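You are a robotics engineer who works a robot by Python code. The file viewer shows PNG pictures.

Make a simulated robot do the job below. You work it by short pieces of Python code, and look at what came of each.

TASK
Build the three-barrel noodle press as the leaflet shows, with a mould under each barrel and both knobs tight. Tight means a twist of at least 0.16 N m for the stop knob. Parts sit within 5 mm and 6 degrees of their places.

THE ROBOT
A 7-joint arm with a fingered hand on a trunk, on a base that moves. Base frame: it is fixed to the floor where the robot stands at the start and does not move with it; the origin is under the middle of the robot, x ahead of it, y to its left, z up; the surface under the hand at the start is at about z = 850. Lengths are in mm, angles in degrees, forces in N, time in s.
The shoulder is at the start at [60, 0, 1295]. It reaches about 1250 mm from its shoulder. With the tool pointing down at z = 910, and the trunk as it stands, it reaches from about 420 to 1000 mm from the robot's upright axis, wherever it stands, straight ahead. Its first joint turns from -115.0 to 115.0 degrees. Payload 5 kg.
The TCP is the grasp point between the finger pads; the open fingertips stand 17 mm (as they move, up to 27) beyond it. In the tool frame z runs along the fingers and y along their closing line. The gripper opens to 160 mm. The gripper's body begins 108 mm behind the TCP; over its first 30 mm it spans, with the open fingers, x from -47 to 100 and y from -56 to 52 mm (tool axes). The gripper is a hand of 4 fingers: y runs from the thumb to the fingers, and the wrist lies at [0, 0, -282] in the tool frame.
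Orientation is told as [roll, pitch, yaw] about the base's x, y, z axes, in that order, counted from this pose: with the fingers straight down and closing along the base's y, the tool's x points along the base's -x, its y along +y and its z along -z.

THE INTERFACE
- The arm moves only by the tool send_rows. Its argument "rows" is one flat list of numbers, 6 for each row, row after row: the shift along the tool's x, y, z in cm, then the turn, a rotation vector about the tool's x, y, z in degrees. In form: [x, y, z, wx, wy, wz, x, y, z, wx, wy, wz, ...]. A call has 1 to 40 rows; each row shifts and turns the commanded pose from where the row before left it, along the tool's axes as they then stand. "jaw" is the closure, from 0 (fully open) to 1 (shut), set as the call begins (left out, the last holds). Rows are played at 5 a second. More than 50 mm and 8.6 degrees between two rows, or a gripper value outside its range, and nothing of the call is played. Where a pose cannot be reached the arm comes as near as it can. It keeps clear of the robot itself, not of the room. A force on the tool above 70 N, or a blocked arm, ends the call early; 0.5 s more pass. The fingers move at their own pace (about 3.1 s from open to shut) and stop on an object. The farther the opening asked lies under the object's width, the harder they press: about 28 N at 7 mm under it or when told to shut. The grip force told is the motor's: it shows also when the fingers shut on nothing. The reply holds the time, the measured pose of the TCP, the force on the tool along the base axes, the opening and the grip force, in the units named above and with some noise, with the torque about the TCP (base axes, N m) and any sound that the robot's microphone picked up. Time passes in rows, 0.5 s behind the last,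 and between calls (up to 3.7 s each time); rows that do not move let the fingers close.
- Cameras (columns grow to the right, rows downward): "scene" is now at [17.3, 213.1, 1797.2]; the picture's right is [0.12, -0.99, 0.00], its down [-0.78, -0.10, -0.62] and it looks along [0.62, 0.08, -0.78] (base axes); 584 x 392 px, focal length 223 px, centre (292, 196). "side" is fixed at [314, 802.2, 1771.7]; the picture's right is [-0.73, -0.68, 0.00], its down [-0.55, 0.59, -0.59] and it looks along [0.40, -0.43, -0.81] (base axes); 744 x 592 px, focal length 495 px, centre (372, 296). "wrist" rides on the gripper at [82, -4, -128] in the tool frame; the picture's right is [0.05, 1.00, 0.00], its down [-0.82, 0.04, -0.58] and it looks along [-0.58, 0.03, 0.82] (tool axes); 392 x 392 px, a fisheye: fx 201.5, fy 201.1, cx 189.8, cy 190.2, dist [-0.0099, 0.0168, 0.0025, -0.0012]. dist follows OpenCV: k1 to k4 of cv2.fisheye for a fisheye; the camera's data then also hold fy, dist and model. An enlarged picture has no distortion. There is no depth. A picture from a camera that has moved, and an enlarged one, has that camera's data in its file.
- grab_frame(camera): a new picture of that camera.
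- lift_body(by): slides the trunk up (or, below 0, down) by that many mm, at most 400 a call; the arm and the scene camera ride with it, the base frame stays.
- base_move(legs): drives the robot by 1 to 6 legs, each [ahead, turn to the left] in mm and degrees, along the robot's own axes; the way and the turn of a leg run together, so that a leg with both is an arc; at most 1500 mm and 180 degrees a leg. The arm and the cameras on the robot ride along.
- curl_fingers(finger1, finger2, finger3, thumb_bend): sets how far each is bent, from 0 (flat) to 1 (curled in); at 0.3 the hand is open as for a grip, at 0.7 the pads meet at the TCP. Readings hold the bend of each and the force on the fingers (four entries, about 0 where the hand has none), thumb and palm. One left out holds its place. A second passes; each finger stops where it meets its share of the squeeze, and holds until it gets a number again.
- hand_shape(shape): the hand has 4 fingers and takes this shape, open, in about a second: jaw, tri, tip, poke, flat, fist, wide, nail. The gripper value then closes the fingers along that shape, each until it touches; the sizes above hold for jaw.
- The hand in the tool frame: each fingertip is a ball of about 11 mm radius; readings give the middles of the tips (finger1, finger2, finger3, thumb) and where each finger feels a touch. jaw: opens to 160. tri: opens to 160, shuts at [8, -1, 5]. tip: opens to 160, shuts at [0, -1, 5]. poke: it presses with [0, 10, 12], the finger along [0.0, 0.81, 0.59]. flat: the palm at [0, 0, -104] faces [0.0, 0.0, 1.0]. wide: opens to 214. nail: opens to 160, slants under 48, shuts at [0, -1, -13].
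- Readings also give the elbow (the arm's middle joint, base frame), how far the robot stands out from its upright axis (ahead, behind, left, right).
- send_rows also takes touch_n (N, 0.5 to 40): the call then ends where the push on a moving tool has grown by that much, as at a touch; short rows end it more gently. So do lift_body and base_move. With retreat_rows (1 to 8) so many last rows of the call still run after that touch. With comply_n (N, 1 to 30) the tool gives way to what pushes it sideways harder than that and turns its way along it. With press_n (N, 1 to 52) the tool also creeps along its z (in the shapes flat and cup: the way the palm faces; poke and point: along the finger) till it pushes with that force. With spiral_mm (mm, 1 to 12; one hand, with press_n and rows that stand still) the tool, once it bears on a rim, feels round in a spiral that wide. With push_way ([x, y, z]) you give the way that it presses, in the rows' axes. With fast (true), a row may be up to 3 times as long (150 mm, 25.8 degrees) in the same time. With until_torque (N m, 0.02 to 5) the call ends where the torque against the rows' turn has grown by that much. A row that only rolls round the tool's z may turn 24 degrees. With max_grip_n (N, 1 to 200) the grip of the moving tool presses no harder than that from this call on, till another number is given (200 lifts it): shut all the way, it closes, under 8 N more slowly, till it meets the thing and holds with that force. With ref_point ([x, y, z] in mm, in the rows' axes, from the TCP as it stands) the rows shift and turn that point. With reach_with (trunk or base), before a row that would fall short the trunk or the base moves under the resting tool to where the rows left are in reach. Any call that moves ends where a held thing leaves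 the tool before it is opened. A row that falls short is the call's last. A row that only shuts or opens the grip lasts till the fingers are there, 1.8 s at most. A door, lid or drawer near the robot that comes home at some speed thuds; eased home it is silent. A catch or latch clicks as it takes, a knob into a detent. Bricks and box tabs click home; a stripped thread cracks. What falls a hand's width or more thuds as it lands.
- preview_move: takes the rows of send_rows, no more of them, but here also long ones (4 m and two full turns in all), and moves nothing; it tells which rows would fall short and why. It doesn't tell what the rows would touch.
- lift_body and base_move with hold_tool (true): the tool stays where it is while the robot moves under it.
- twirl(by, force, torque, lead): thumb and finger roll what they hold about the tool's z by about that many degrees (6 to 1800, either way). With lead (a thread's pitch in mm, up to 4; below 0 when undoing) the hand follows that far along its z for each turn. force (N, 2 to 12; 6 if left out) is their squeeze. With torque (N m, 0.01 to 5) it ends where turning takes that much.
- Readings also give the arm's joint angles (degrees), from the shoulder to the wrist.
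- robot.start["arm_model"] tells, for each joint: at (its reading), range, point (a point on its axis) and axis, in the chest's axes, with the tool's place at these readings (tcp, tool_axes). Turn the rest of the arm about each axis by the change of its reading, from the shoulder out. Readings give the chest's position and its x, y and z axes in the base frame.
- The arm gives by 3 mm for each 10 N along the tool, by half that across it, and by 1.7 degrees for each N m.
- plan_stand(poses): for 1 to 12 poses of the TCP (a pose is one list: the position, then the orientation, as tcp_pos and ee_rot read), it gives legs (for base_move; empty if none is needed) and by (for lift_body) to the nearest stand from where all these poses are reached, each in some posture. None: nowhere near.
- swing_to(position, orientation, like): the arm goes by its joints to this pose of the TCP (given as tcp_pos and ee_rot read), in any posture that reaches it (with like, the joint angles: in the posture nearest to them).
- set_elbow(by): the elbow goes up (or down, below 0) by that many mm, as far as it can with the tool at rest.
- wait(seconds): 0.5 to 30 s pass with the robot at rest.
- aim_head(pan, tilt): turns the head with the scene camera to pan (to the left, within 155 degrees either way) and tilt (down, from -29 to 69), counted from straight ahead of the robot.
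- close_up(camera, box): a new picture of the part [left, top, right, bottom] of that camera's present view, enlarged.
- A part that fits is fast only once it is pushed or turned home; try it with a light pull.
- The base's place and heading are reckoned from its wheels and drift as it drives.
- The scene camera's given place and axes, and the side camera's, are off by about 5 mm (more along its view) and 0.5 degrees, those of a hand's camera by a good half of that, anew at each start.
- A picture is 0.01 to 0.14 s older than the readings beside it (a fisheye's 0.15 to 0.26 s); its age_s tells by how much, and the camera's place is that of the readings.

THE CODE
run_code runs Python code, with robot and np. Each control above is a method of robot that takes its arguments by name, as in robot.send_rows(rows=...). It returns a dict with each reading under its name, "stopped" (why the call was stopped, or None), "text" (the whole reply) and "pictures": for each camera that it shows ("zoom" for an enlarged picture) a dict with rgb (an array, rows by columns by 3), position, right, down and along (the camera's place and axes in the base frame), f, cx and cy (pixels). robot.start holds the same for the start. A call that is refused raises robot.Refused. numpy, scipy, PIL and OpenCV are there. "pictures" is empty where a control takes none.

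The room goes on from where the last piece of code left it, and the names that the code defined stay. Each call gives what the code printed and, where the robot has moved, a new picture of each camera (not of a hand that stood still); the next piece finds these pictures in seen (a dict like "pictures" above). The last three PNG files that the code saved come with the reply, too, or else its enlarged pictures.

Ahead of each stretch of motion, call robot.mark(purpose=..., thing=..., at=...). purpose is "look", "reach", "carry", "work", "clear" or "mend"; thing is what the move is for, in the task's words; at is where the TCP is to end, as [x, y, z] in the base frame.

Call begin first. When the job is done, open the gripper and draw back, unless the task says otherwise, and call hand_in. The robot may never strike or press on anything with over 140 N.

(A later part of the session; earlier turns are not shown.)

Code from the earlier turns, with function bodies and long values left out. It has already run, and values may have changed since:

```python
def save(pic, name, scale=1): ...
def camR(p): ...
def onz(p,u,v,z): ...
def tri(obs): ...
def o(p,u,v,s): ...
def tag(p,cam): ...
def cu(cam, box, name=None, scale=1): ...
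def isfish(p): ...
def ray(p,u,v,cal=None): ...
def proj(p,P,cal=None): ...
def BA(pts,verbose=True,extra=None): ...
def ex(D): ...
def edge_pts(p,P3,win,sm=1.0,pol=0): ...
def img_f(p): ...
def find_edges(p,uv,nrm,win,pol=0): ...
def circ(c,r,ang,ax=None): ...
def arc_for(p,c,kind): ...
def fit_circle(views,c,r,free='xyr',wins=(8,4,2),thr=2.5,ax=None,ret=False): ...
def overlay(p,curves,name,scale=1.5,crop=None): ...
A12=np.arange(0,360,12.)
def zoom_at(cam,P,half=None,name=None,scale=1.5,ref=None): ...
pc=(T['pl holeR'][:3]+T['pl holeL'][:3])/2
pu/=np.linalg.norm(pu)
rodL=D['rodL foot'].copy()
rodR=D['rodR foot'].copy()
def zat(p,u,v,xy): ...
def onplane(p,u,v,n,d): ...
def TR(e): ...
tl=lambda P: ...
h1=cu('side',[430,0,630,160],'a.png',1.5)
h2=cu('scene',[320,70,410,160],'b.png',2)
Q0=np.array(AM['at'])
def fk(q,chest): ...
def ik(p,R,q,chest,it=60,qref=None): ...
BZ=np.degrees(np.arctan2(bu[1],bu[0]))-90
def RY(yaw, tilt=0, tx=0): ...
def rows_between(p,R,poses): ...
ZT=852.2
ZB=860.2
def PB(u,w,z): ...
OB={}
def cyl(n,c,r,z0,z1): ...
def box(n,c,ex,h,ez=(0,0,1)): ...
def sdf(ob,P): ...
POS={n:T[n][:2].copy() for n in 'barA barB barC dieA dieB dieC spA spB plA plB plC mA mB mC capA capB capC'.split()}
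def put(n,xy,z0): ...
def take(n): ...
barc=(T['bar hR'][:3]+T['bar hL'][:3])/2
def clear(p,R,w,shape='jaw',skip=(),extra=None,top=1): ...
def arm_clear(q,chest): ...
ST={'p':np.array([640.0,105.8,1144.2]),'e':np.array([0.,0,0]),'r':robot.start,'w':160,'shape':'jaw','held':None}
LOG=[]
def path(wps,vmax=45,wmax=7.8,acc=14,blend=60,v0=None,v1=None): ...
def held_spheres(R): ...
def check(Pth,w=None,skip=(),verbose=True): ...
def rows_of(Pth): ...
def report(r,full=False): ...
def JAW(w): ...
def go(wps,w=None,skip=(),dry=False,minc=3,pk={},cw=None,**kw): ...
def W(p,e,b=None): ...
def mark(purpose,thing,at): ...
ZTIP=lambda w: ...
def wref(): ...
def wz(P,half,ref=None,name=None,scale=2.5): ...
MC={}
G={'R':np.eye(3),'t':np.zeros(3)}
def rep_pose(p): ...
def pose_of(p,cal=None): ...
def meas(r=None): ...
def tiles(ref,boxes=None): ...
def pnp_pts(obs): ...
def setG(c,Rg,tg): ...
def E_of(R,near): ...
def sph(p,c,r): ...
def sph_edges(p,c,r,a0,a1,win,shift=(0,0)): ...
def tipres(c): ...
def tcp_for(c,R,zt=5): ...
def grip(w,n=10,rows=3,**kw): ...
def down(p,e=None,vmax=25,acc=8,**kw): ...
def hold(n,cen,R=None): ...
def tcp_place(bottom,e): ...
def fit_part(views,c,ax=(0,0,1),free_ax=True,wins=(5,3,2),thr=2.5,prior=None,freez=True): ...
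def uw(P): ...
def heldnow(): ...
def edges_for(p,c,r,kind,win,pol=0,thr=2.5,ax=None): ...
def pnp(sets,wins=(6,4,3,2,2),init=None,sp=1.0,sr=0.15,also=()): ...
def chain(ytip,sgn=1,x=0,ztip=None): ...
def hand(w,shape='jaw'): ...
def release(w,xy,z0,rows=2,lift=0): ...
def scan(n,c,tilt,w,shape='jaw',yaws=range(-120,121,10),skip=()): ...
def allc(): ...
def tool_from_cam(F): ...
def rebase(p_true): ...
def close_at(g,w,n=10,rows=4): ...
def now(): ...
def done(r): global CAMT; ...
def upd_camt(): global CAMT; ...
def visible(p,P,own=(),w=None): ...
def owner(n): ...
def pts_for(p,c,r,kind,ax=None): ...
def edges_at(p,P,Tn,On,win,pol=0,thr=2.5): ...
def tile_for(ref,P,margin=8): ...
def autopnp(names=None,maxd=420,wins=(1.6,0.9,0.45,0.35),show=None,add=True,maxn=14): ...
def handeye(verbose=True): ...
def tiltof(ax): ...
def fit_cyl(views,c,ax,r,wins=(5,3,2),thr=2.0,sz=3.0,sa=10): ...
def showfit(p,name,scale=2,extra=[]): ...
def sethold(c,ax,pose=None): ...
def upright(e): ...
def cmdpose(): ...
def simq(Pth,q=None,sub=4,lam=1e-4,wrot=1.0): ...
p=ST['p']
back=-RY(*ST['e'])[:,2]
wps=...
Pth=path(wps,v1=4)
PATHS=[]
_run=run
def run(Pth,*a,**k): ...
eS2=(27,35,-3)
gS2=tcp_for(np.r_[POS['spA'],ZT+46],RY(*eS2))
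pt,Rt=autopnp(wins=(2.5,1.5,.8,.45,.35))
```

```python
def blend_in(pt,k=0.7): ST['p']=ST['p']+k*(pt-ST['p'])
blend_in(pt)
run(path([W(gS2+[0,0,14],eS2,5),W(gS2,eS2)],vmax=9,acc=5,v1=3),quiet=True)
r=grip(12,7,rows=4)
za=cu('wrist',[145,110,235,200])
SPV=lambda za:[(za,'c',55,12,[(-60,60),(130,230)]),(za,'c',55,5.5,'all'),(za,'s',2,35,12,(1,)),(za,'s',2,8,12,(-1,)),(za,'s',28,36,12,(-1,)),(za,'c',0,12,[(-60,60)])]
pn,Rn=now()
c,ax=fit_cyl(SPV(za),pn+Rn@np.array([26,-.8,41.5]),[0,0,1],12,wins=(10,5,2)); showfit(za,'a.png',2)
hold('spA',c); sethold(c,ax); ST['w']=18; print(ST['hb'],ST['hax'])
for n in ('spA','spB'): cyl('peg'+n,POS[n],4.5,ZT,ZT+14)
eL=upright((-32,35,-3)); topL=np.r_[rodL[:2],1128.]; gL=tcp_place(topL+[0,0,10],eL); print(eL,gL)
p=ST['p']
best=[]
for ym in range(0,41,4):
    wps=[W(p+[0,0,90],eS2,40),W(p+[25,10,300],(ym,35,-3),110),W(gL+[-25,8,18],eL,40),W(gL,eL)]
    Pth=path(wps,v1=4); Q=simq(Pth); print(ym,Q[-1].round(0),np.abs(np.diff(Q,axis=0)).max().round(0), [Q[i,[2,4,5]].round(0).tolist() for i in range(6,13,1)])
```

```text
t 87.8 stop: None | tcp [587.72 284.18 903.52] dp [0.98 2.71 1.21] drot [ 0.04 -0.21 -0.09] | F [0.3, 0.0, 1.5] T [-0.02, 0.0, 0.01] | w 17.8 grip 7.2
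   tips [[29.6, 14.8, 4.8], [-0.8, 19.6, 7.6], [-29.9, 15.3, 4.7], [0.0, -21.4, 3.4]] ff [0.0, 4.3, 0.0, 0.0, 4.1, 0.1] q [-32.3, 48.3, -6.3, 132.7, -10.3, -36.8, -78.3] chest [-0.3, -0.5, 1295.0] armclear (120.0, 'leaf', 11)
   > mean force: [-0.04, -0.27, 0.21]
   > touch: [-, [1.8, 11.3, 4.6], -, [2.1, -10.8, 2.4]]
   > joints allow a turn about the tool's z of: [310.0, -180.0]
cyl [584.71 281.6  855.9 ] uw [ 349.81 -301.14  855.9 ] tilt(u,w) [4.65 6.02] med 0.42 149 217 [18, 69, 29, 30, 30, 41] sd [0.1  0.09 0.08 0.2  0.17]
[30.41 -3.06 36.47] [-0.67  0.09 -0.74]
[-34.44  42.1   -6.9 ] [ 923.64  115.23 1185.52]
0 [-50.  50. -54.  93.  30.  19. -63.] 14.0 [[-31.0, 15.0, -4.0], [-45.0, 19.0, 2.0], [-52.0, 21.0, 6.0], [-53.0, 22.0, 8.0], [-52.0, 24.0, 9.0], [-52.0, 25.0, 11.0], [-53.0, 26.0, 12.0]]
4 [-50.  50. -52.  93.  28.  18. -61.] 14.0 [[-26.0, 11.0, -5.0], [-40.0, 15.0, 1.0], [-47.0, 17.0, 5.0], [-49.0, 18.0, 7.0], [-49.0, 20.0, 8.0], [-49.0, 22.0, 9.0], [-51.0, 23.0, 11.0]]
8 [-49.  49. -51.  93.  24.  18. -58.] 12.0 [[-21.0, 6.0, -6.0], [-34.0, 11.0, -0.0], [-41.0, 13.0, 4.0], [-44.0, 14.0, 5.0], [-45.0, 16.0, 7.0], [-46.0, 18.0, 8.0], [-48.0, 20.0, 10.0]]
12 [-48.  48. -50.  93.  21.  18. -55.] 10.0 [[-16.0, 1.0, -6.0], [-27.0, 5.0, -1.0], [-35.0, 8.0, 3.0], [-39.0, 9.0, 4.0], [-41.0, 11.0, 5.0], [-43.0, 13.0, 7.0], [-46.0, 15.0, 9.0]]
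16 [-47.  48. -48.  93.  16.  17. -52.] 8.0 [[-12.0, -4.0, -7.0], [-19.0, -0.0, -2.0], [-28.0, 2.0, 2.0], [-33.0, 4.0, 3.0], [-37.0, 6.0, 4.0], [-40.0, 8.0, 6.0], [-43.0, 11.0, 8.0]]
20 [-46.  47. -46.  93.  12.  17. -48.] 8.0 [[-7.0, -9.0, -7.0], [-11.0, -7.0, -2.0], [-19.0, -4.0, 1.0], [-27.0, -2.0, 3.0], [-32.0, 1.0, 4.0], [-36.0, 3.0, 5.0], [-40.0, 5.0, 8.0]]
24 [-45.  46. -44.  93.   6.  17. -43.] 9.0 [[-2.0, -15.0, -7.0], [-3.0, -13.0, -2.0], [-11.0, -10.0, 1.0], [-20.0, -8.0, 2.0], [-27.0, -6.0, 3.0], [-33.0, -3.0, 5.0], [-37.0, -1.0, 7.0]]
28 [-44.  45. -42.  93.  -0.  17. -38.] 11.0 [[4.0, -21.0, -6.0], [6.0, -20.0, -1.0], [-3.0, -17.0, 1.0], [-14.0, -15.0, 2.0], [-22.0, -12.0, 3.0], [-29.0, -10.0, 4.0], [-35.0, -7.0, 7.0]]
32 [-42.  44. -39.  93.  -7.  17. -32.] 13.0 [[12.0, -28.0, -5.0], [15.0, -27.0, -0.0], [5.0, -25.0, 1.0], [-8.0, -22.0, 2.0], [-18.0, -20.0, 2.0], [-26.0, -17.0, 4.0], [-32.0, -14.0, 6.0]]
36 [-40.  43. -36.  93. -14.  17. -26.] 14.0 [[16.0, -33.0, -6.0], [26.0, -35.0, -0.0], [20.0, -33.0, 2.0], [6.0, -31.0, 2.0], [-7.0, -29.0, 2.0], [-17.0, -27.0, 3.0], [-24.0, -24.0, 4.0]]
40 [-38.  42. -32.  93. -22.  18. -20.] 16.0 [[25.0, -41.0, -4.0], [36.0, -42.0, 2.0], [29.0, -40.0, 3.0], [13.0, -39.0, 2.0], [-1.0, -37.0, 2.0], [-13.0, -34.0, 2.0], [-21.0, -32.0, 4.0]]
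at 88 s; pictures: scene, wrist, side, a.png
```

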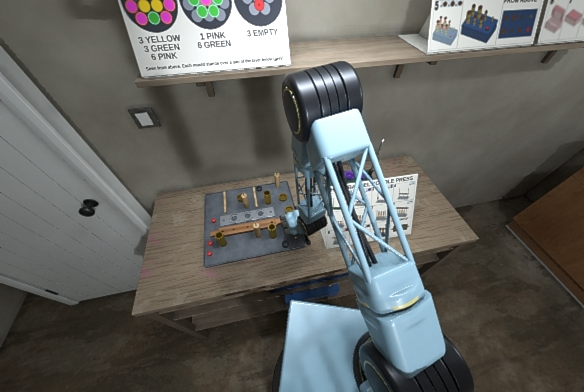

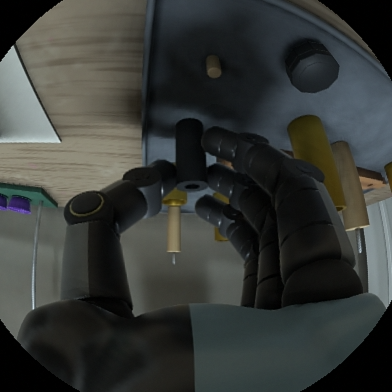

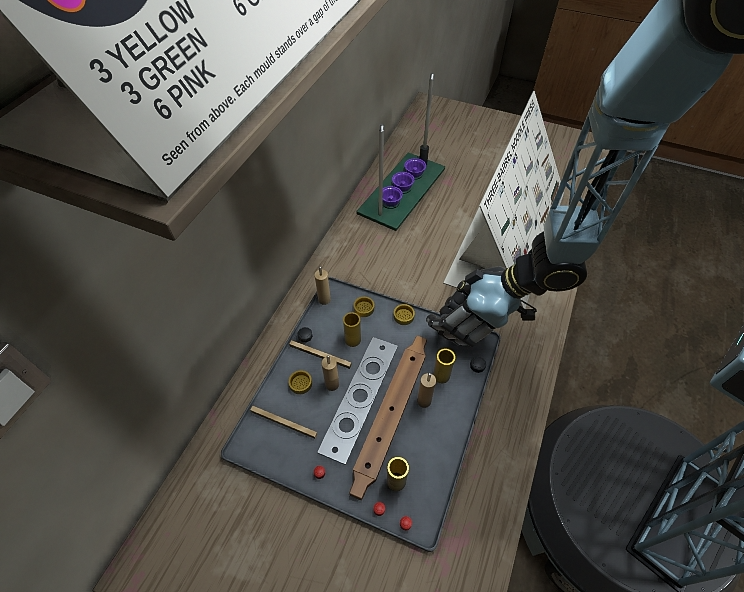

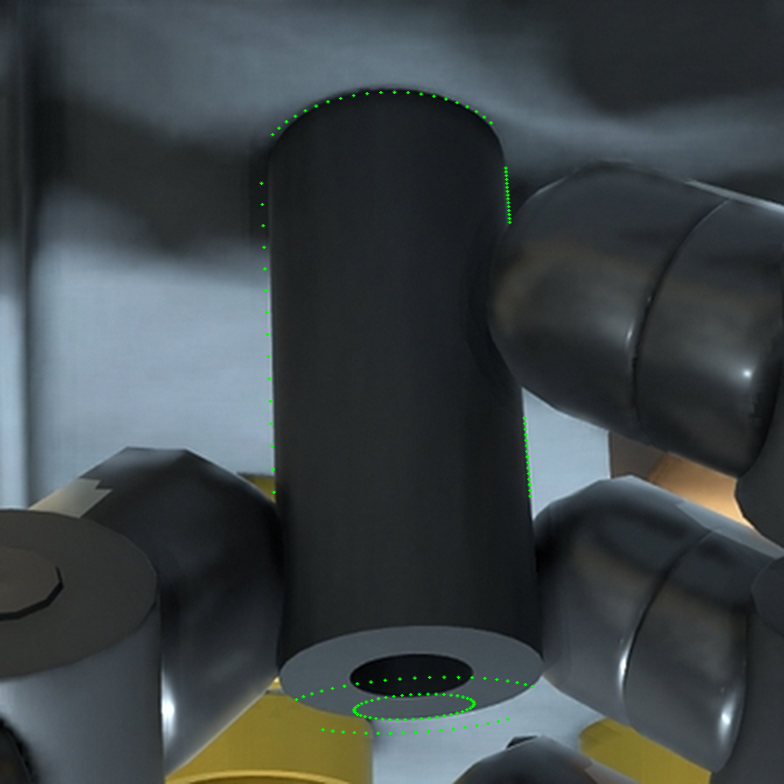

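```python
import io, contextlib
def fit_multi(views,c,ax,r,offs=None,**kw):
    best=None
    offs=offs if offs is not None else [np.zeros(3)]+[s*np.eye(3)[i]*2.2 for i in range(3) for s in (1,-1)]
    for d in offs:
        b=io.StringIO()
        with contextlib.redirect_stdout(b): res=fit_cyl(views,np.array(c)+d,ax,r,**kw)
        t=b.getvalue(); n=int(t.split('med ')[1].split()[1])
        if best is None or n>best[0]: best=(n,res,t,ST['fitpts'])
    print(best[2],end=''); ST['fitpts']=best[3]; return best[1]
c,ax=fit_multi(SPV(za),pn+Rn@np.array([26.5,-1.5,42]),[0,0,1],12,wins=(10,5,2)); showfit(za,'a.png',2)
hold('spA',c); sethold(c,ax); print(ST['hb'],ST['hax'])
eL=upright((-30,35,-3)); gL=tcp_place(topL+[0,0,10],eL); print(eL,gL)
if abs(eL[1]-35)<3.5:
    mark('carry','spacer',gL-[0,0,278])
    wps=[W(p+[0,0,90],eS2,40),W(p+[25,10,300],(22,35,-3),110),W(gL+[-25,8,18],eL,40),W(gL,eL)]
    r=go(wps,skip=('table','pegspA'),minc=6,pk=dict(v1=3),still=2)
```

```text
cyl [588.4  284.31 853.33] uw [ 351.73 -296.99  853.33] tilt(u,w) [ 1.5  -0.67] med 0.12 295 296 [75, 90, 30, 30, 30, 41] sd [0.08 0.06 0.06 0.08 0.07]
[28.2  -2.57 41.2 ] [-0.57  0.07 -0.82]
[-31.15  34.84  -5.01] [ 925.11  114.57 1187.98]
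rows 18 hand [(9.7, 'rodL', 17, [22.0, -4.0, 33.0]), (25.1, 'barB', 0, [0.0, 54.0, -46.0]), (25.5, 'rim0', 0, [23.0, -4.0, 33.0]), (39.0, 'shelf', 14, [0.0, 0.0, -282.0])] arm (22.1, 'shelf', 10) q_end [-36.  43. -34.  89.   4.  25. -48.] j7 -78 -47 ikerr 0.0
t 92.1 stop: None | tcp [ 926.86  115.38 1189.99] dp [1.75 0.81 2.01] drot [-0.05  0.12  0.11] | F [0.2, 0.5, 0.7] T [-0.01, -0.02, -0.01] | w 17.4 grip 6.8
   tips [[29.6, 14.8, 4.8], [-0.8, 19.6, 7.6], [-29.9, 15.3, 4.7], [-0.4, -20.7, 3.9]] ff [0.1, 4.5, 0.0, 0.0, 4.4, 0.1] q [-34.6, 42.0, -31.4, 88.0, -0.7, 25.4, -44.7] chest [0.5, 0.1, 1293.5] armclear (17.5, 'shelf', 10)
   > mean force: [-0.13, 0.03, -0.46]
   > touch: [-, [2.0, 11.2, 5.1], -, [1.6, -10.9, 3.8]]
   > joints allow a turn about the tool's z of: [260.0, -170.0]
at 92 s; pictures: scene, wrist, side, a.png
```

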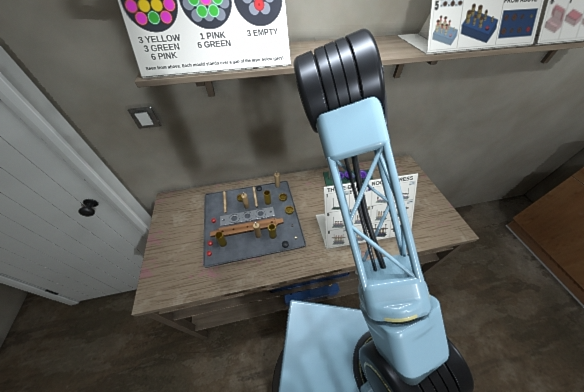

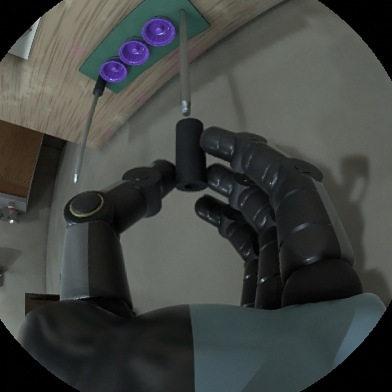

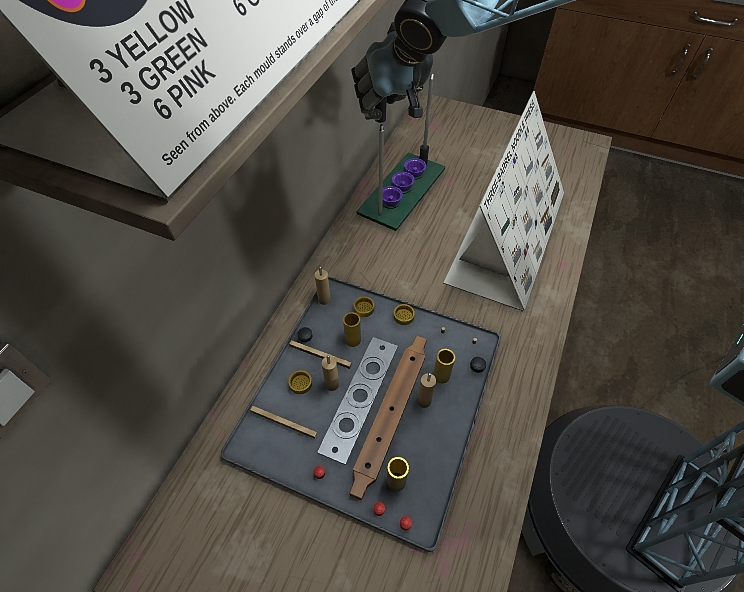

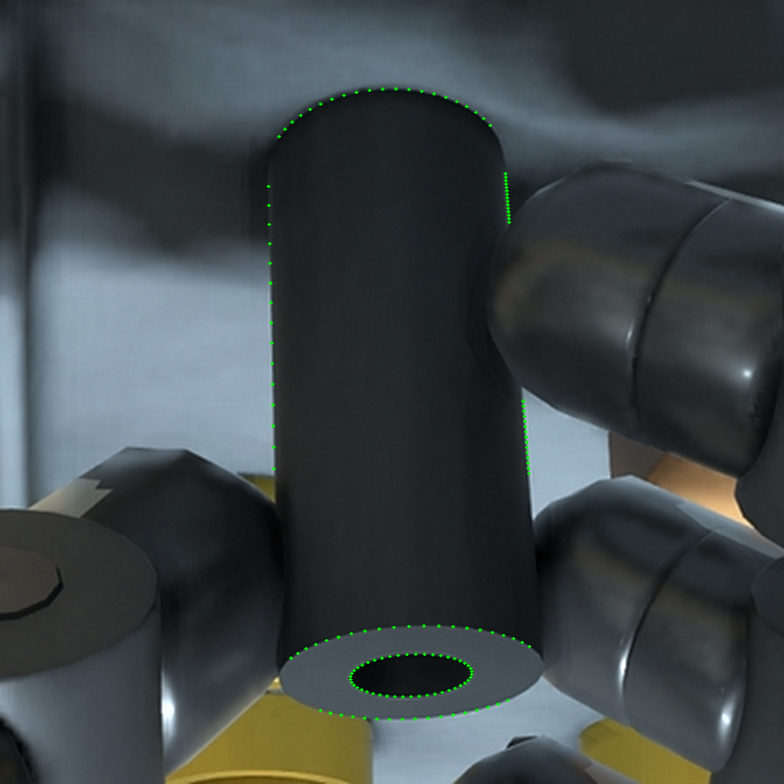

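```python
MC.pop('rodL.lo',None)
for k in list(MC):
    if k.startswith(('spA','ring')): MC.pop(k)
for n,rr in (('rodL',rodL),('rodR',rodR)):
    MC[n+'.s']=(np.r_[rr[:2],925,1020],5,'sil'); MC[n+'.s2']=(np.r_[rr[:2],1030,1112],5,'sil'); MC[n+'.top']=(np.r_[rr[:2],1128.05],3,'all'); MC[n+'.st']=(np.r_[rr[:2],1117.5,1125.5],3.95,'sil')
MC['spB.o']=(np.r_[rodR[:2],ZB+55.1],12,'all'); MC['spB.s']=(np.r_[rodR[:2],ZB+8,ZB+50],12,'sil'); MC['spB.b']=(np.r_[rodR[:2],ZB],12,'near')
za=cu('wrist',[140,90,245,205]); b,a=heldnow(); pn,Rn=now()
c,ax=fit_multi(SPV(za),pn+Rn@ST['hb'],Rn@ST['hax'],12,wins=(8,4,2)); sethold(c,ax,(pn,Rn)); print(ST['hb'],ST['hax'])
overlay(za,[P[::2] for q,P in ST['fitpts']]+[circ(topL,3,A12)],'b.png',2.5)
zs=zoom_at('side',topL+[0,0,10],half=31); overlay(zs,[circ(c,12,A12,ax),circ(topL,3,A12)],'c.png',1.5)
pt,Rt=autopnp(['rodL','rodR','spB'],maxd=520,wins=(2.5,1.5,.8,.45,.35),show='a.png',add=False)
print('offset',pt+Rt@ST['hb']-topL,tiltof(Rt@ST['hax']))
```

```text
cyl [ 930.02  117.74 1139.48] uw [ 120.21    4.42 1139.48] tilt(u,w) [-0.53 -0.51] med 0.1 278 286 [68, 90, 30, 27, 30, 41] sd [0.11 0.06 0.08 0.12 0.08]
[27.95 -2.32 41.82] [-0.57  0.06 -0.82]
autopnp ['rodL.top', 'rodL.st', 'rodL.s2', 'rodL.s', 'rodR.top', 'rodR.st', 'rodR.s2', 'rodR.s', 'spB'] 
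  adj [-1.67  0.79 -1.06 -0.09 -0.    0.02] med 0.16 578 628 tool [ 927.28  115.83 1191.06] vs cam [-1.33 -1.28  1.25] vs cmd [2.16 1.26 3.08] e [-30.97  34.83  -4.93]
offset [ 2.75  1.21 12.73] [-0.5 -0.6]
at 92 s; pictures: b.png, c.png, a.png
```

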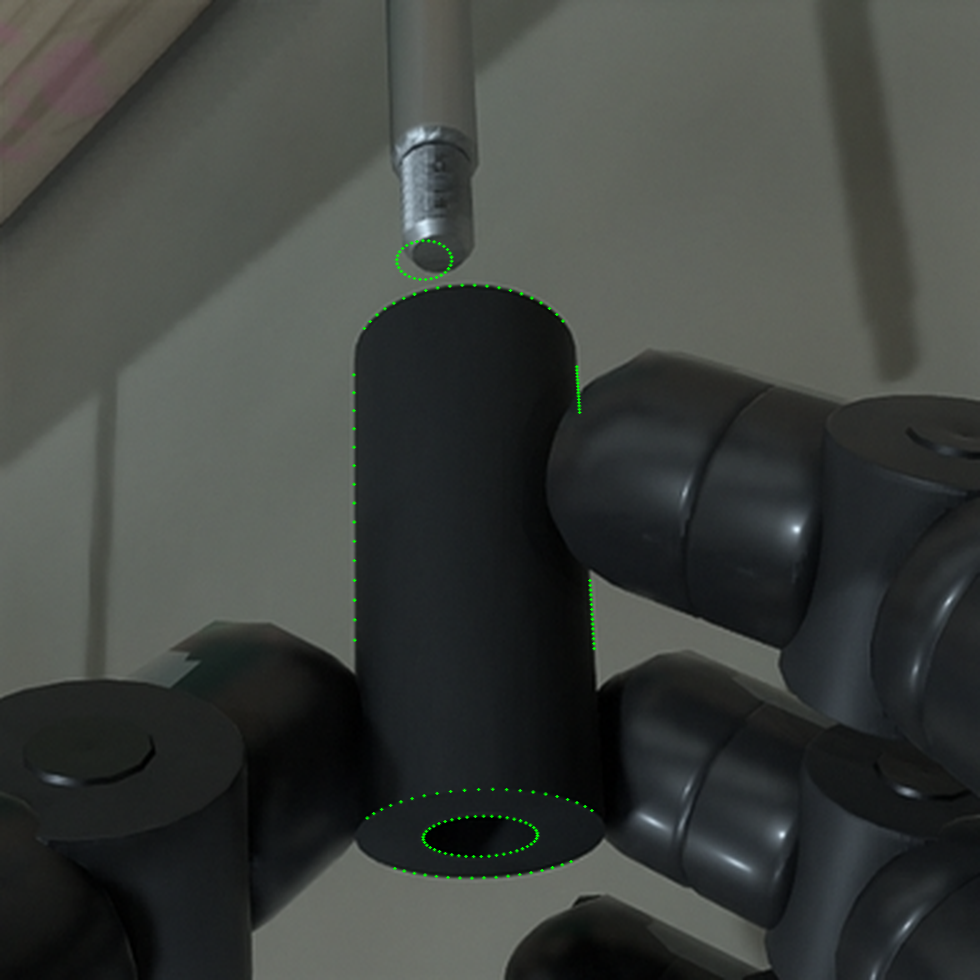

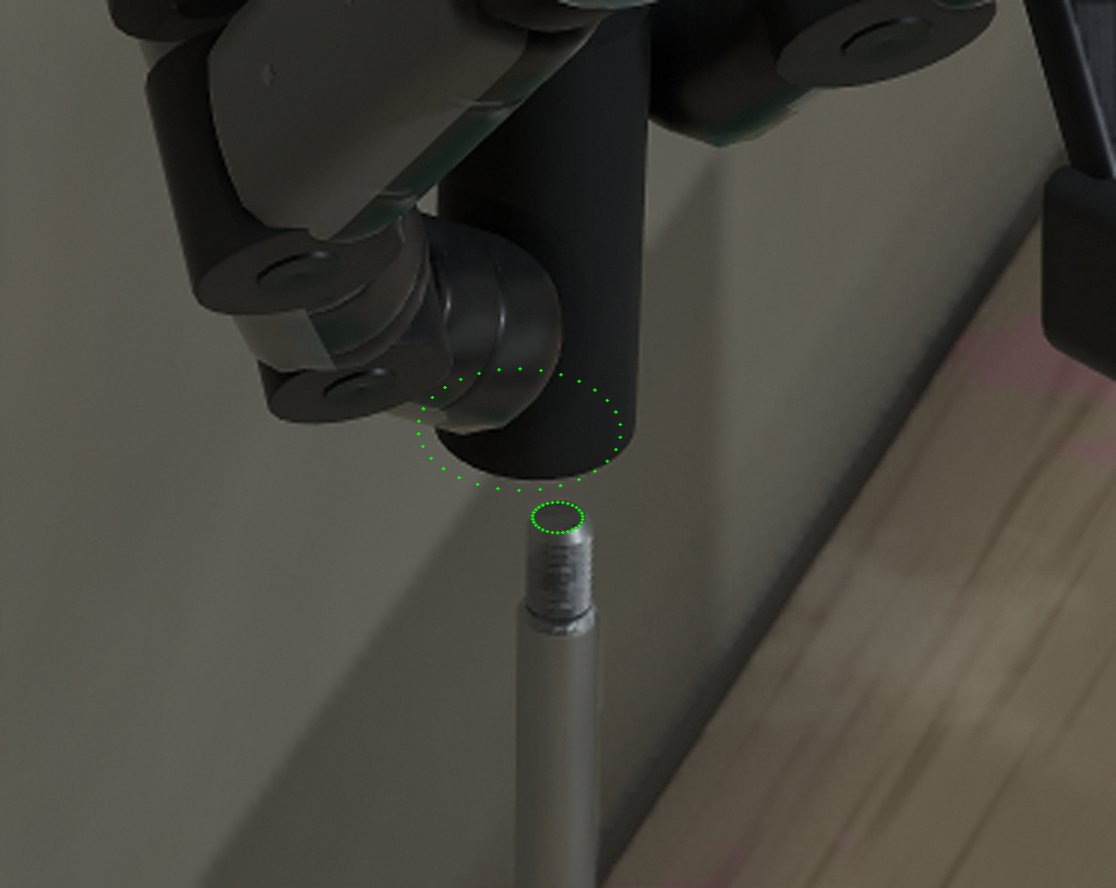

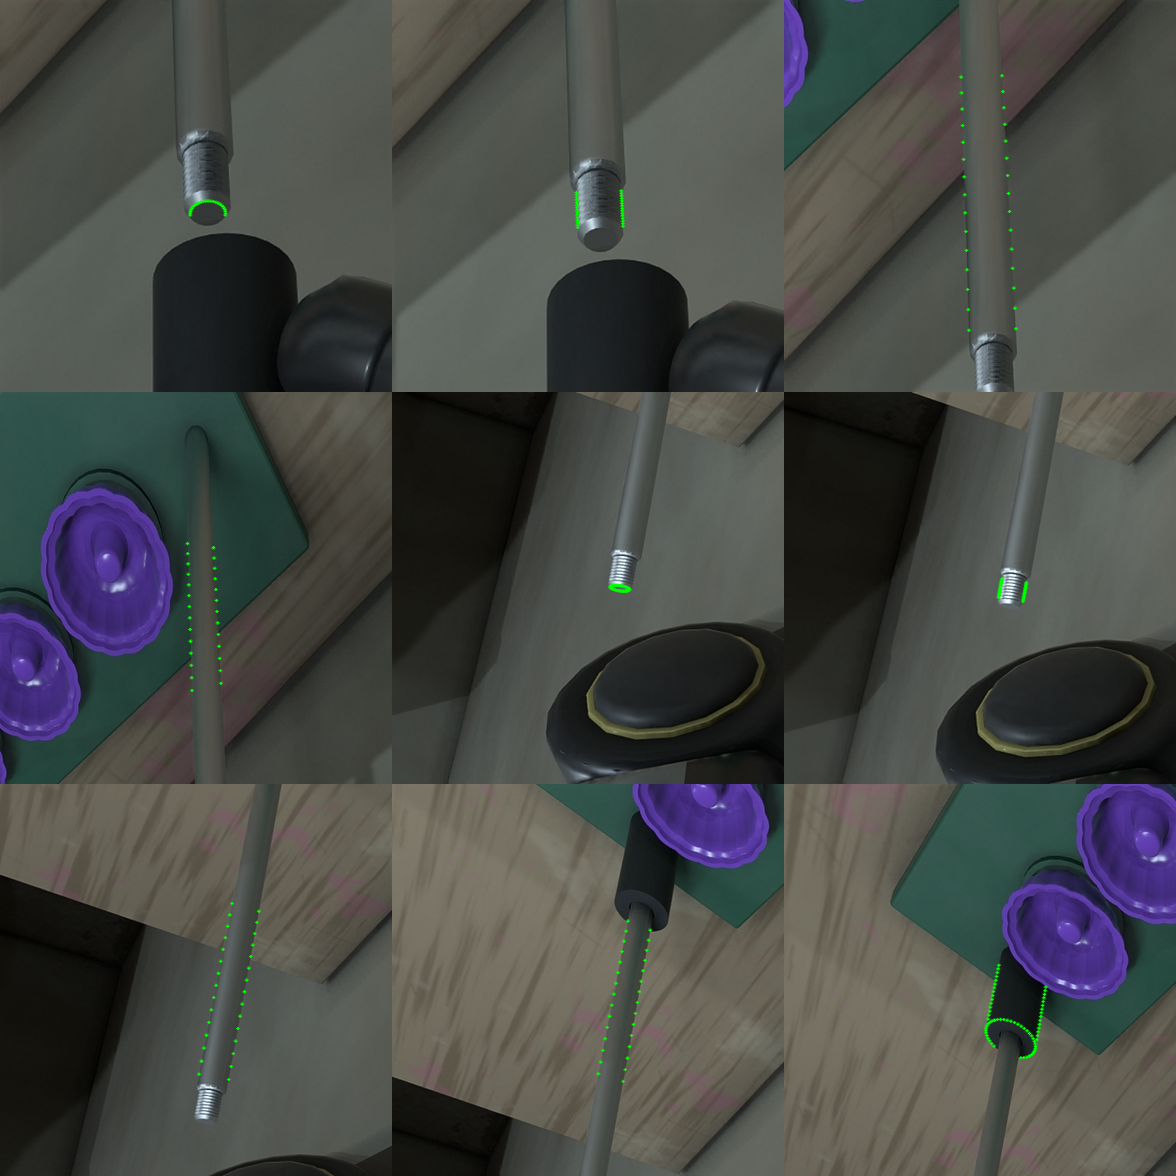

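```python
rebase(pt); ST['e']=E_of(Rt,ST['e'])*0.5+0.5*ST['e']
e=upright(ST['e']); g=tcp_place(topL,e); print(e,g-ST['p'])
Pth=path([W(g+[0,0,7],e,2),W(g+[0,0,-32],e)],vmax=4.5,acc=2.5,v0=2.5,v1=3)
r=run(Pth,touch_n=3.0)
if not r['stopped']:
    gb=g-[0,0,268]
    Pth=path([W(gb+[0,0,9],ST['e'])],vmax=16,acc=5,v1=5); c_,a_=check(Pth,18,skip=('rodL',))
    print(clear(gb,RY(*ST['e']),32,top=3,skip=('rodL',)))
    if a_>10:
        r=run(Pth,comply_n=2.0)
        if not r['stopped']: r=run(path([W(ST['p']-[0,0,13],ST['e'])],vmax=3,acc=3),touch_n=2.0)
```

```text
[-30.5   34.72  -4.  ] [ -2.33  -0.68 -12.71]
t 94.8 stop: None | tcp [ 923.86  114.93 1144.  ] dp [-1.09 -0.22 -2.35] drot [0.08 0.02 0.19] | F [0.1, 0.6, 0.1] T [-0.01, -0.02, 0.01] | w 17.4 grip 7.0
   tips [[29.6, 14.8, 4.8], [-0.8, 19.6, 7.6], [-29.9, 15.3, 4.7], [-0.4, -20.7, 3.9]] ff [0.1, 4.4, 0.1, 0.1, 4.4, 0.1] q [-34.6, 44.9, -31.2, 89.3, -0.8, 22.1, -43.4] chest [0.6, 0.1, 1293.5] armclear (46.3, 'shelf', 9)
   > touch: [-, [1.9, 11.9, 5.4], -, [2.2, -10.5, 2.6]]
   > joints allow a turn about the tool's z of: [260.0, -170.0]
rows 17 hand [(8.9, 'base', 16, [22.0, -4.0, 33.0]), (10.4, 'mA', 15, [21.0, -3.0, 34.0]), (51.7, 'wall', 0, [-30.0, 45.0, -26.0])] arm (49.3, 'shelf', 9) q_end [-33.  64. -29.  88.   3.   7. -38.] j7 -43 -38 ikerr 0.0001
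[(3.8, 'mA', [6.0, -28.0, 16.0]), (18.8, 'base', [36.0, 25.0, 18.0]), (23.0, 'table', [36.0, 25.0, 18.0])]
t 98.7 stop: None | tcp [924.54 115.24 917.2 ] dp [-1.   -0.22 -1.  ] drot [0.08 0.02 0.19] | F [-0.6, -1.3, 1.0] T [-0.02, 0.06, 0.02] | w 16.8 grip 6.9
   tips [[29.6, 14.8, 4.8], [0.0, 21.4, 6.2], [-29.9, 15.3, 4.7], [0.2, -20.9, 2.5]] ff [0.0, 3.7, 0.0, 0.1, 5.3, 0.1] q [-33.0, 63.5, -28.7, 87.6, 0.8, 7.0, -36.8] chest [0.5, 0.1, 1293.6] armclear (85.2, 'leaf', 10)
   > touch: [-, [2.5, 13.0, 5.0], -, [2.3, -10.7, 3.4]]
   > joints allow a turn about the tool's z of: [270.0, -200.0]
t 100.1 stop: stopped in row 4: the force on the tool changed by as much as was asked; the commanded pose now lies on the row's line, as far along as the tool got | tcp [923.13 116.05 910.1 ] dp [-1.   -0.22 -1.  ] drot [0.08 0.02 0.19] | F [-0.5, -0.7, 0.9] T [0.01, -0.02, 0.02] | w 16.8 grip 6.7
   tips [[29.6, 14.8, 4.8], [0.0, 21.4, 6.2], [-29.9, 15.3, 4.7], [-0.2, -19.9, 3.1]] ff [0.1, 4.1, 0.0, 0.1, 5.3, 0.0] q [-32.9, 64.1, -28.7, 87.3, 0.9, 6.7, -36.6] chest [0.4, 0.1, 1293.5] armclear (81.9, 'leaf', 10)
   > touch: [-, [1.8, 12.7, 4.3], -, [2.2, -9.5, 2.6]]
   > joints allow a turn about the tool's z of: [270.0, -200.0]
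   > stopped in row 4: the force on the tool changed by as much as was asked; the commanded pose now lies on the row's line, as far along as the tool got
at 100 s; pictures: scene, wrist, side
```

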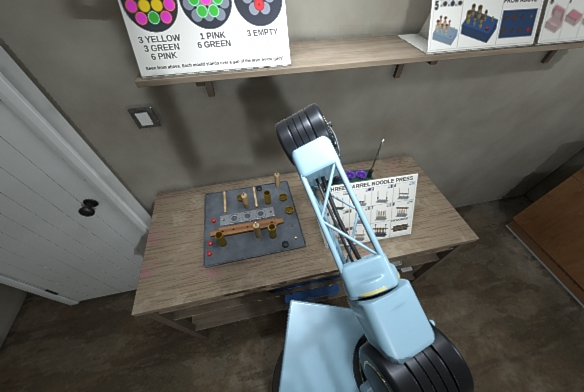

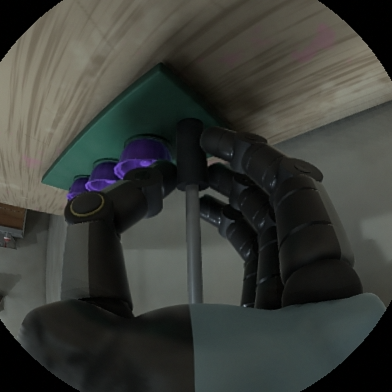

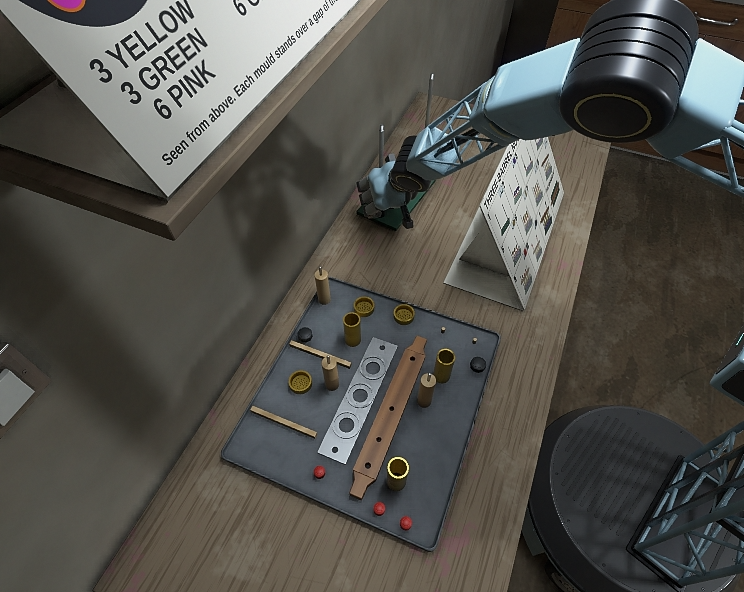

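```python
put('spA',rodL,ZB)
pw_=np.array([pu[1],-pu[0],0.]); pu[2]=0
def PP(u,w,z): return np.array([pc[0],pc[1],0])+pu*u+pw_*w+np.array([0,0,z])
for n in ('plC','plB','barA','barB','barC','dieB','dieC','capC'): d=np.r_[POS[n],0]-PP(0,0,0); print(n,round(d@pu,1),round(d@pw_,1))
print('beam',(barc-PP(0,0,0))@pu,(barc-PP(0,0,0))@pw_)
PY=np.degrees(np.arctan2(pu[1],pu[0]))-180; print('pick yaw',PY)
OB_pl=OB['plate']
print('pinch across, as it stands:',clear(PP(0,0,ZT+19.8),RY(PY),64,skip=('plate','table'),top=4))
for H in (1295,1235,1205,1185,1165):
    s=''
    for nm,p_,e_ in (('centre',PB(0,0,1157),(BZ-90,0,0)),('knobL',np.r_[rodL[:2],1150],(0,0,0)),('knobR',np.r_[rodR[:2],1150],(0,0,0)),('low3',PB(-66,0,940),(BZ-90,8,0))):
        for q0 in ([0,50,0,50,0,80,0],[-20,55,-35,50,30,80,0]):
            q,er=ik(p_,RY(*e_),q0,[0,0,H],it=200); s+=f'{nm} j3={q[2]:.0f} j4={q[3]:.0f} j6={q[5]:.0f} {arm_clear(q,[0,0,H])[:2]} {"X" if er>1e-3 else ""}| '
    print(H,s)
```

```text
plC -2.1 62.6
plB -39.4 -121.8
barA -115.4 67.0
barB -106.7 -136.1
barC 125.8 -125.8
dieB -213.9 -13.5
dieC 20.6 123.0
capC 166.6 8.2
beam 6.060785280168566 -69.61847767692483
pick yaw -69.78032879258714
pinch across, as it stands: [(-25.8, 'plC', [0.0, 63.0, -56.0]), (-10.7, 'beam', [0.0, -45.0, 4.0]), (-7.6, 'plCpin', [0.0, 54.0, -77.0]), (-1.3, 'beamh', [0.0, -50.0, -7.0])]
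1295 centre j3=2 j4=52 j6=72 (-23.2, 'shelf') | centre j3=-31 j4=52 j6=75 (-20.4, 'shelf') | knobL j3=17 j4=57 j6=70 (-24.7, 'shelf') | knobL j3=-17 j4=57 j6=70 (-29.1, 'shelf') | knobR j3=15 j4=40 j6=78 (0.9, 'shelf') | knobR j3=-18 j4=40 j6=78 (-2.6, 'shelf') | low3 j3=-2 j4=53 j6=56 (74.3, 'rodR') | low3 j3=-32 j4=53 j6=58 (73.4, 'wall') | 
1235 centre j3=2 j4=48 j6=78 (-11.4, 'shelf') | centre j3=-32 j4=48 j6=81 (-7.2, 'shelf') | knobL j3=17 j4=54 j6=76 (-11.8, 'shelf') | knobL j3=-18 j4=54 j6=76 (-15.2, 'shelf') | knobR j3=15 j4=35 j6=84 (11.3, 'shelf') | knobR j3=-19 j4=35 j6=85 (10.3, 'shelf') | low3 j3=-2 j4=54 j6=59 (74.4, 'rodR') | low3 j3=-33 j4=54 j6=62 (73.3, 'wall') | 
1205 centre j3=2 j4=45 j6=81 (-4.8, 'shelf') | centre j3=-32 j4=45 j6=84 (-1.0, 'shelf') | knobL j3=17 j4=51 j6=79 (-4.7, 'shelf') | knobL j3=-19 j4=51 j6=79 (-7.5, 'shelf') | knobR j3=15 j4=31 j6=88 (13.3, 'brh1') | knobR j3=-19 j4=31 j6=89 (13.3, 'brh1') | low3 j3=-2 j4=54 j6=61 (74.4, 'rodR') | low3 j3=-33 j4=54 j6=63 (73.3, 'wall') | 
1185 centre j3=2 j4=43 j6=84 (-0.1, 'shelf') | centre j3=-32 j4=43 j6=86 (3.5, 'shelf') | knobL j3=17 j4=50 j6=81 (-0.3, 'shelf') | knobL j3=-19 j4=50 j6=81 (-2.2, 'shelf') | knobR j3=14 j4=27 j6=91 (13.3, 'brh1') | knobR j3=-20 j4=27 j6=92 (13.3, 'brh1') | low3 j3=-2 j4=54 j6=63 (74.4, 'rodR') | low3 j3=-34 j4=54 j6=65 (73.3, 'wall') | 
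1165 centre j3=2 j4=40 j6=86 (4.9, 'shelf') | centre j3=-33 j4=40 j6=88 (8.4, 'shelf') | knobL j3=17 j4=48 j6=83 (4.2, 'shelf') | knobL j3=-19 j4=48 j6=83 (3.4, 'shelf') | knobR j3=14 j4=22 j6=95 (13.3, 'brh1') | knobR j3=-20 j4=22 j6=95 (13.3, 'brh1') | low3 j3=-2 j4=53 j6=64 (74.4, 'rodR') | low3 j3=-34 j4=53 j6=66 (73.3, 'wall') |
at 100 s; pictures: none, as the robot has not moved
```

```python
q=np.array(ST['r']['joint angles']); p_,R_,P_,A_=fk(q,ST['r']['chest position']); P_=P_@G['R'].T+G['t']
wr=P_[5]; f=-A_[4]; ay=A_[5]; az=np.cross(f,ay)
zs=cu('side',[380,70,540,200]); zc=cu('scene',[265,95,355,185])
cur=[]
for d in (60,110,160,210,260):
    h=40; cur.append(np.array([wr+f*d+ay*h*a+az*h*b for a,b in [(t,s) for t in np.linspace(-1,1,9) for s in (1,-1)]+[(s,t) for t in np.linspace(-1,1,9) for s in (1,-1)]]))
overlay(zs,cur,'a.png',1.5)
# same for the start pictures
p_,R_,P_,A_=fk(Q0,[0.7,-.3,1295]); P_=P_@G['R'].T+G['t']; wr=P_[5]; f=-A_[4]; ay=A_[5]; az=np.cross(f,ay); cur=[]
for d in (75,160,260):
    h=40; cur.append(np.array([wr+f*d+ay*h*a+az*h*b for a,b in [(t,s) for t in np.linspace(-1,1,9) for s in (1,-1)]+[(s,t) for t in np.linspace(-1,1,9) for s in (1,-1)]]))
overlay(tag(h2,'scene'),cur,'b.png',2); overlay(tag(h1,'side'),cur,'c.png',1.5)
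```

```text
at 100 s; pictures: a.png, b.png, c.png
```

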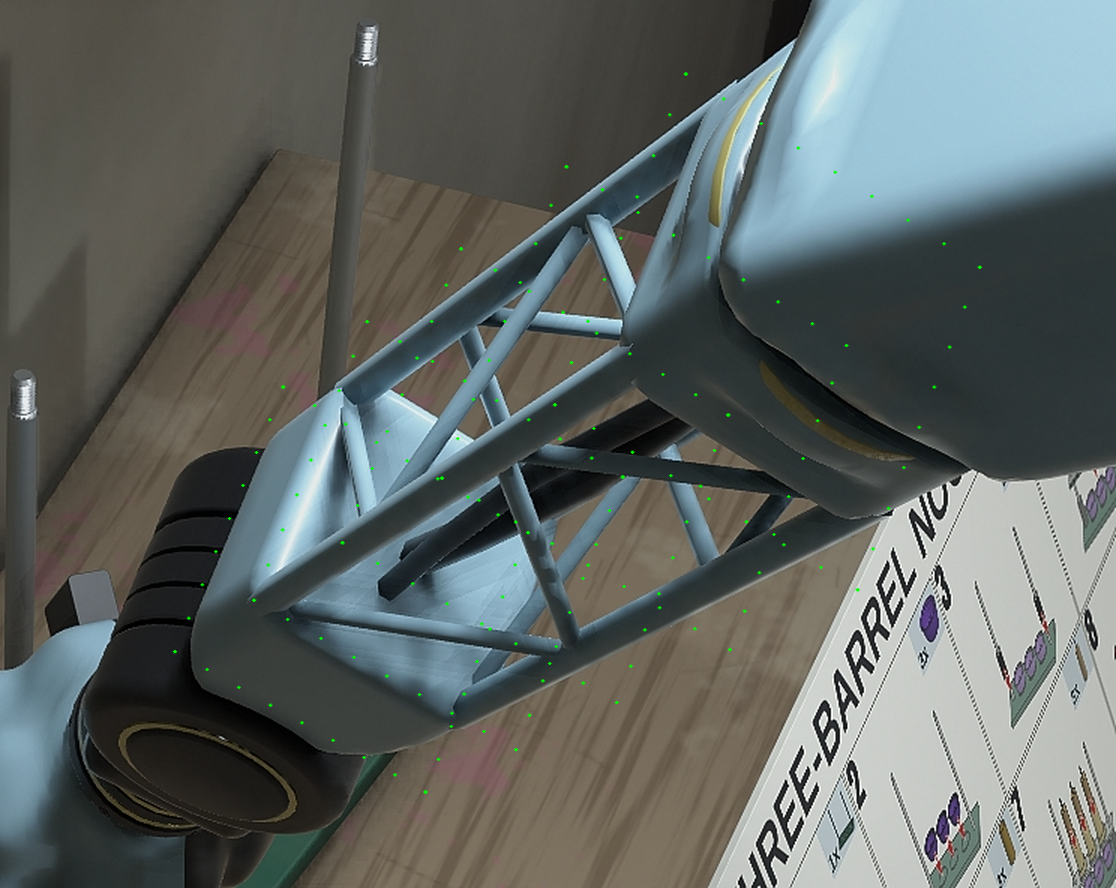

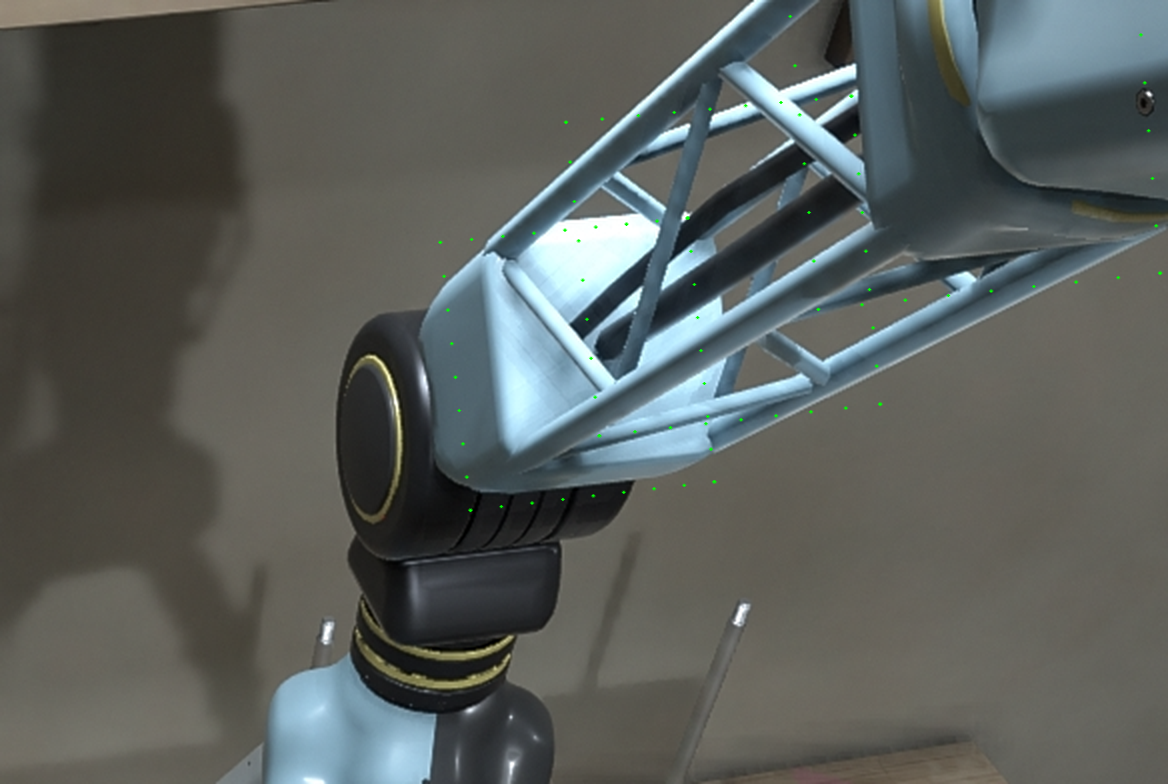

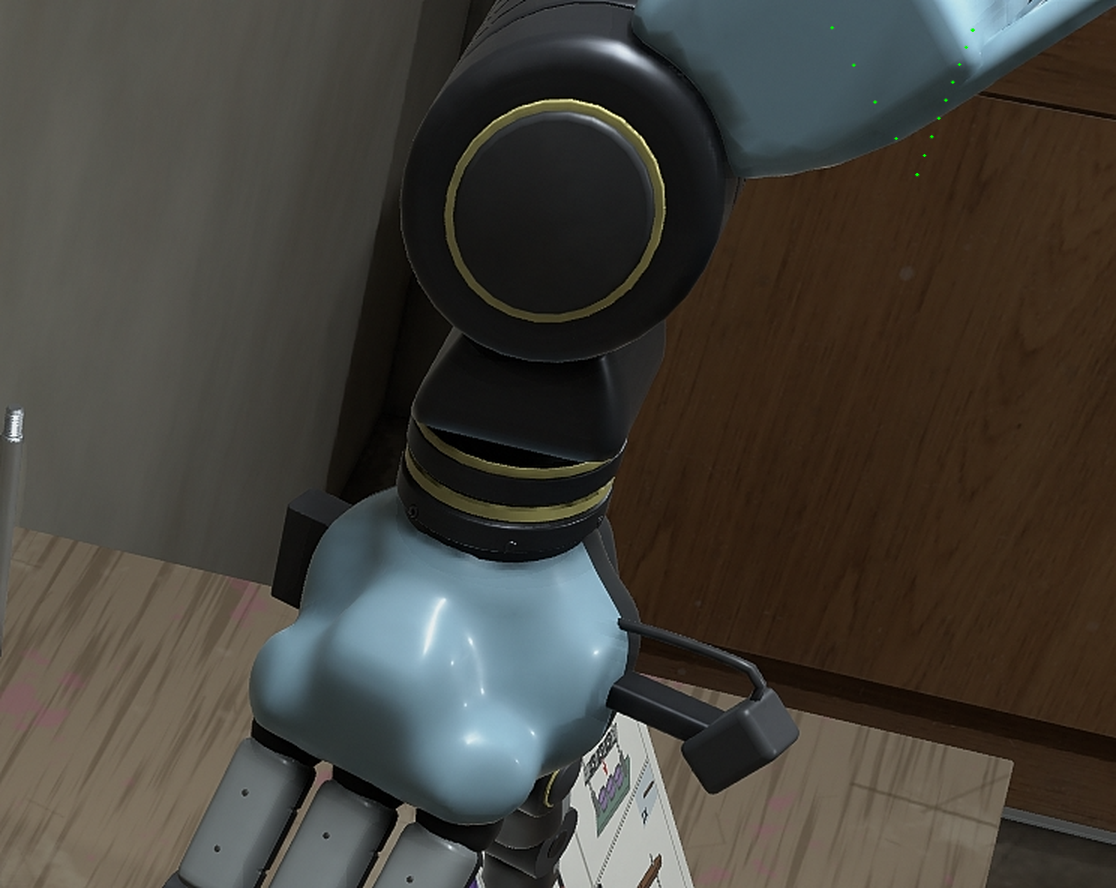

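```python
def arm_clear(q,chest):
    p,R,P,A=fk(q,chest); e,wr=P[3],P[5]; f0=P[4]; u=(wr-f0)/np.linalg.norm(wr-f0)
    S=[np.r_[e,80]]+[np.r_[f0+(wr-u*60-f0)*t,56-12*t] for t in np.linspace(0,1,10)]+[np.r_[wr+A[5]*k,41] for k in (-20,0,20)]+[np.r_[P[1]+(e-P[1])*t,80] for t in (.3,.6)]
    S=np.array(S); out=[]
    for n in ('shelf','poster','brh0','brh1','brv1','leaf','rodL','rodR','wall'):
        d=sdf(OB[n],S[:,:3])-S[:,3]; out.append((round(float(d.min()),1),n,int(d.argmin())))
    return min(out)
mark('clear','spacer',ST['p']+[-50,30,60])
release(31,rodL,ZB,rows=2,lift=2)
MC['spA.o']=(np.r_[rodL[:2],ZB+55.1],12,'all'); MC['spA.s']=(np.r_[rodL[:2],ZB+8,ZB+50],12,'sil')
eP=(PY,0,-2); gP=tcp_for(np.r_[POS['plC'],935.5],RY(*eP)); print(clear(gP,RY(*eP),42,skip=('plC','plCpin'),top=3))
p=ST['p']; back=-RY(*ST['e'])[:,2]
mark('reach','plunger that blocks the plate',gP)
wps=[W(p+back*65+[0,0,10],(ST['e'][0],31,-3),35),W(PB(215,-125,1060),(-45,12,-2),120),W(gP+[15,-40,178],(-66,2,-2),30),W(gP+[0,0,178],eP)]
r=go(wps,skip=('spA','mA'),minc=6,cw=36)
if r is not None and not r['stopped']:
    r=robot.lift_body(by=-150); ST['p']=ST['p']-[0,0,150]; done(r); report(r)
```

```text
[(54.9, 'dieC', [24.0, 30.0, 18.0]), (58.0, 'stick1', [-36.0, 30.0, 18.0]), (59.3, 'barA', [-30.0, 31.0, 6.0])]
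rows 16 hand [(9.2, 'rodL', 2, [-30.0, 28.0, 6.0]), (48.6, 'brh0', 15, [0.0, 0.0, -282.0]), (63.2, 'shelf', 13, [0.0, 0.0, -282.0]), (64.7, 'leafback', 5, [0.0, -59.0, -47.0])] arm (33.6, 'brh0', 10) q_end [-55.  49. -23.  75.  20.  58.   9.] j7 -38 9 ikerr 0.0002
t 104.9 stop: None | tcp [ 676.77  535.01 1117.05] dp [ 0.11  0.22 -1.46] drot [0.05 0.13 0.11] | F [-0.3, -0.6, -0.2] T [0.03, 0.05, 0.01] | w 30.3 grip 0.1
   tips [[29.5, 25.5, 5.9], [-0.3, 26.3, 7.6], [-29.9, 25.7, 6.2], [-0.4, -28.0, 3.7]] ff [0.0, 0.0, 0.1, 0.1, 0.1, 0.0] q [-53.9, 48.3, -22.0, 75.2, 18.5, 58.0, 8.8] chest [0.7, 0.4, 1293.5] armclear (33.2, 'brh0', 10)
   > joints allow a turn about the tool's z of: [180.0, -220.0]
t 107.3 stop: None | tcp [677.03 535.65 968.65] dp [0.37 0.86 0.13] drot [0.05 0.13 0.11] | F [-0.4, 0.3, -0.8] T [-0.03, 0.0, -0.01] | w 30.3 grip 0.0
   tips [[29.5, 25.5, 5.9], [-0.3, 26.3, 7.6], [-29.9, 25.7, 6.2], [-0.4, -28.0, 3.7]] ff [0.0, 0.0, 0.0, 0.1, 0.0, 0.0] q [-54.5, 48.6, -23.2, 75.2, 19.6, 58.0, 8.1] chest [1.0, 1.6, 1145.9] armclear (154.1, 'brh0', 7)
at 107 s; pictures: scene, wrist, side
```

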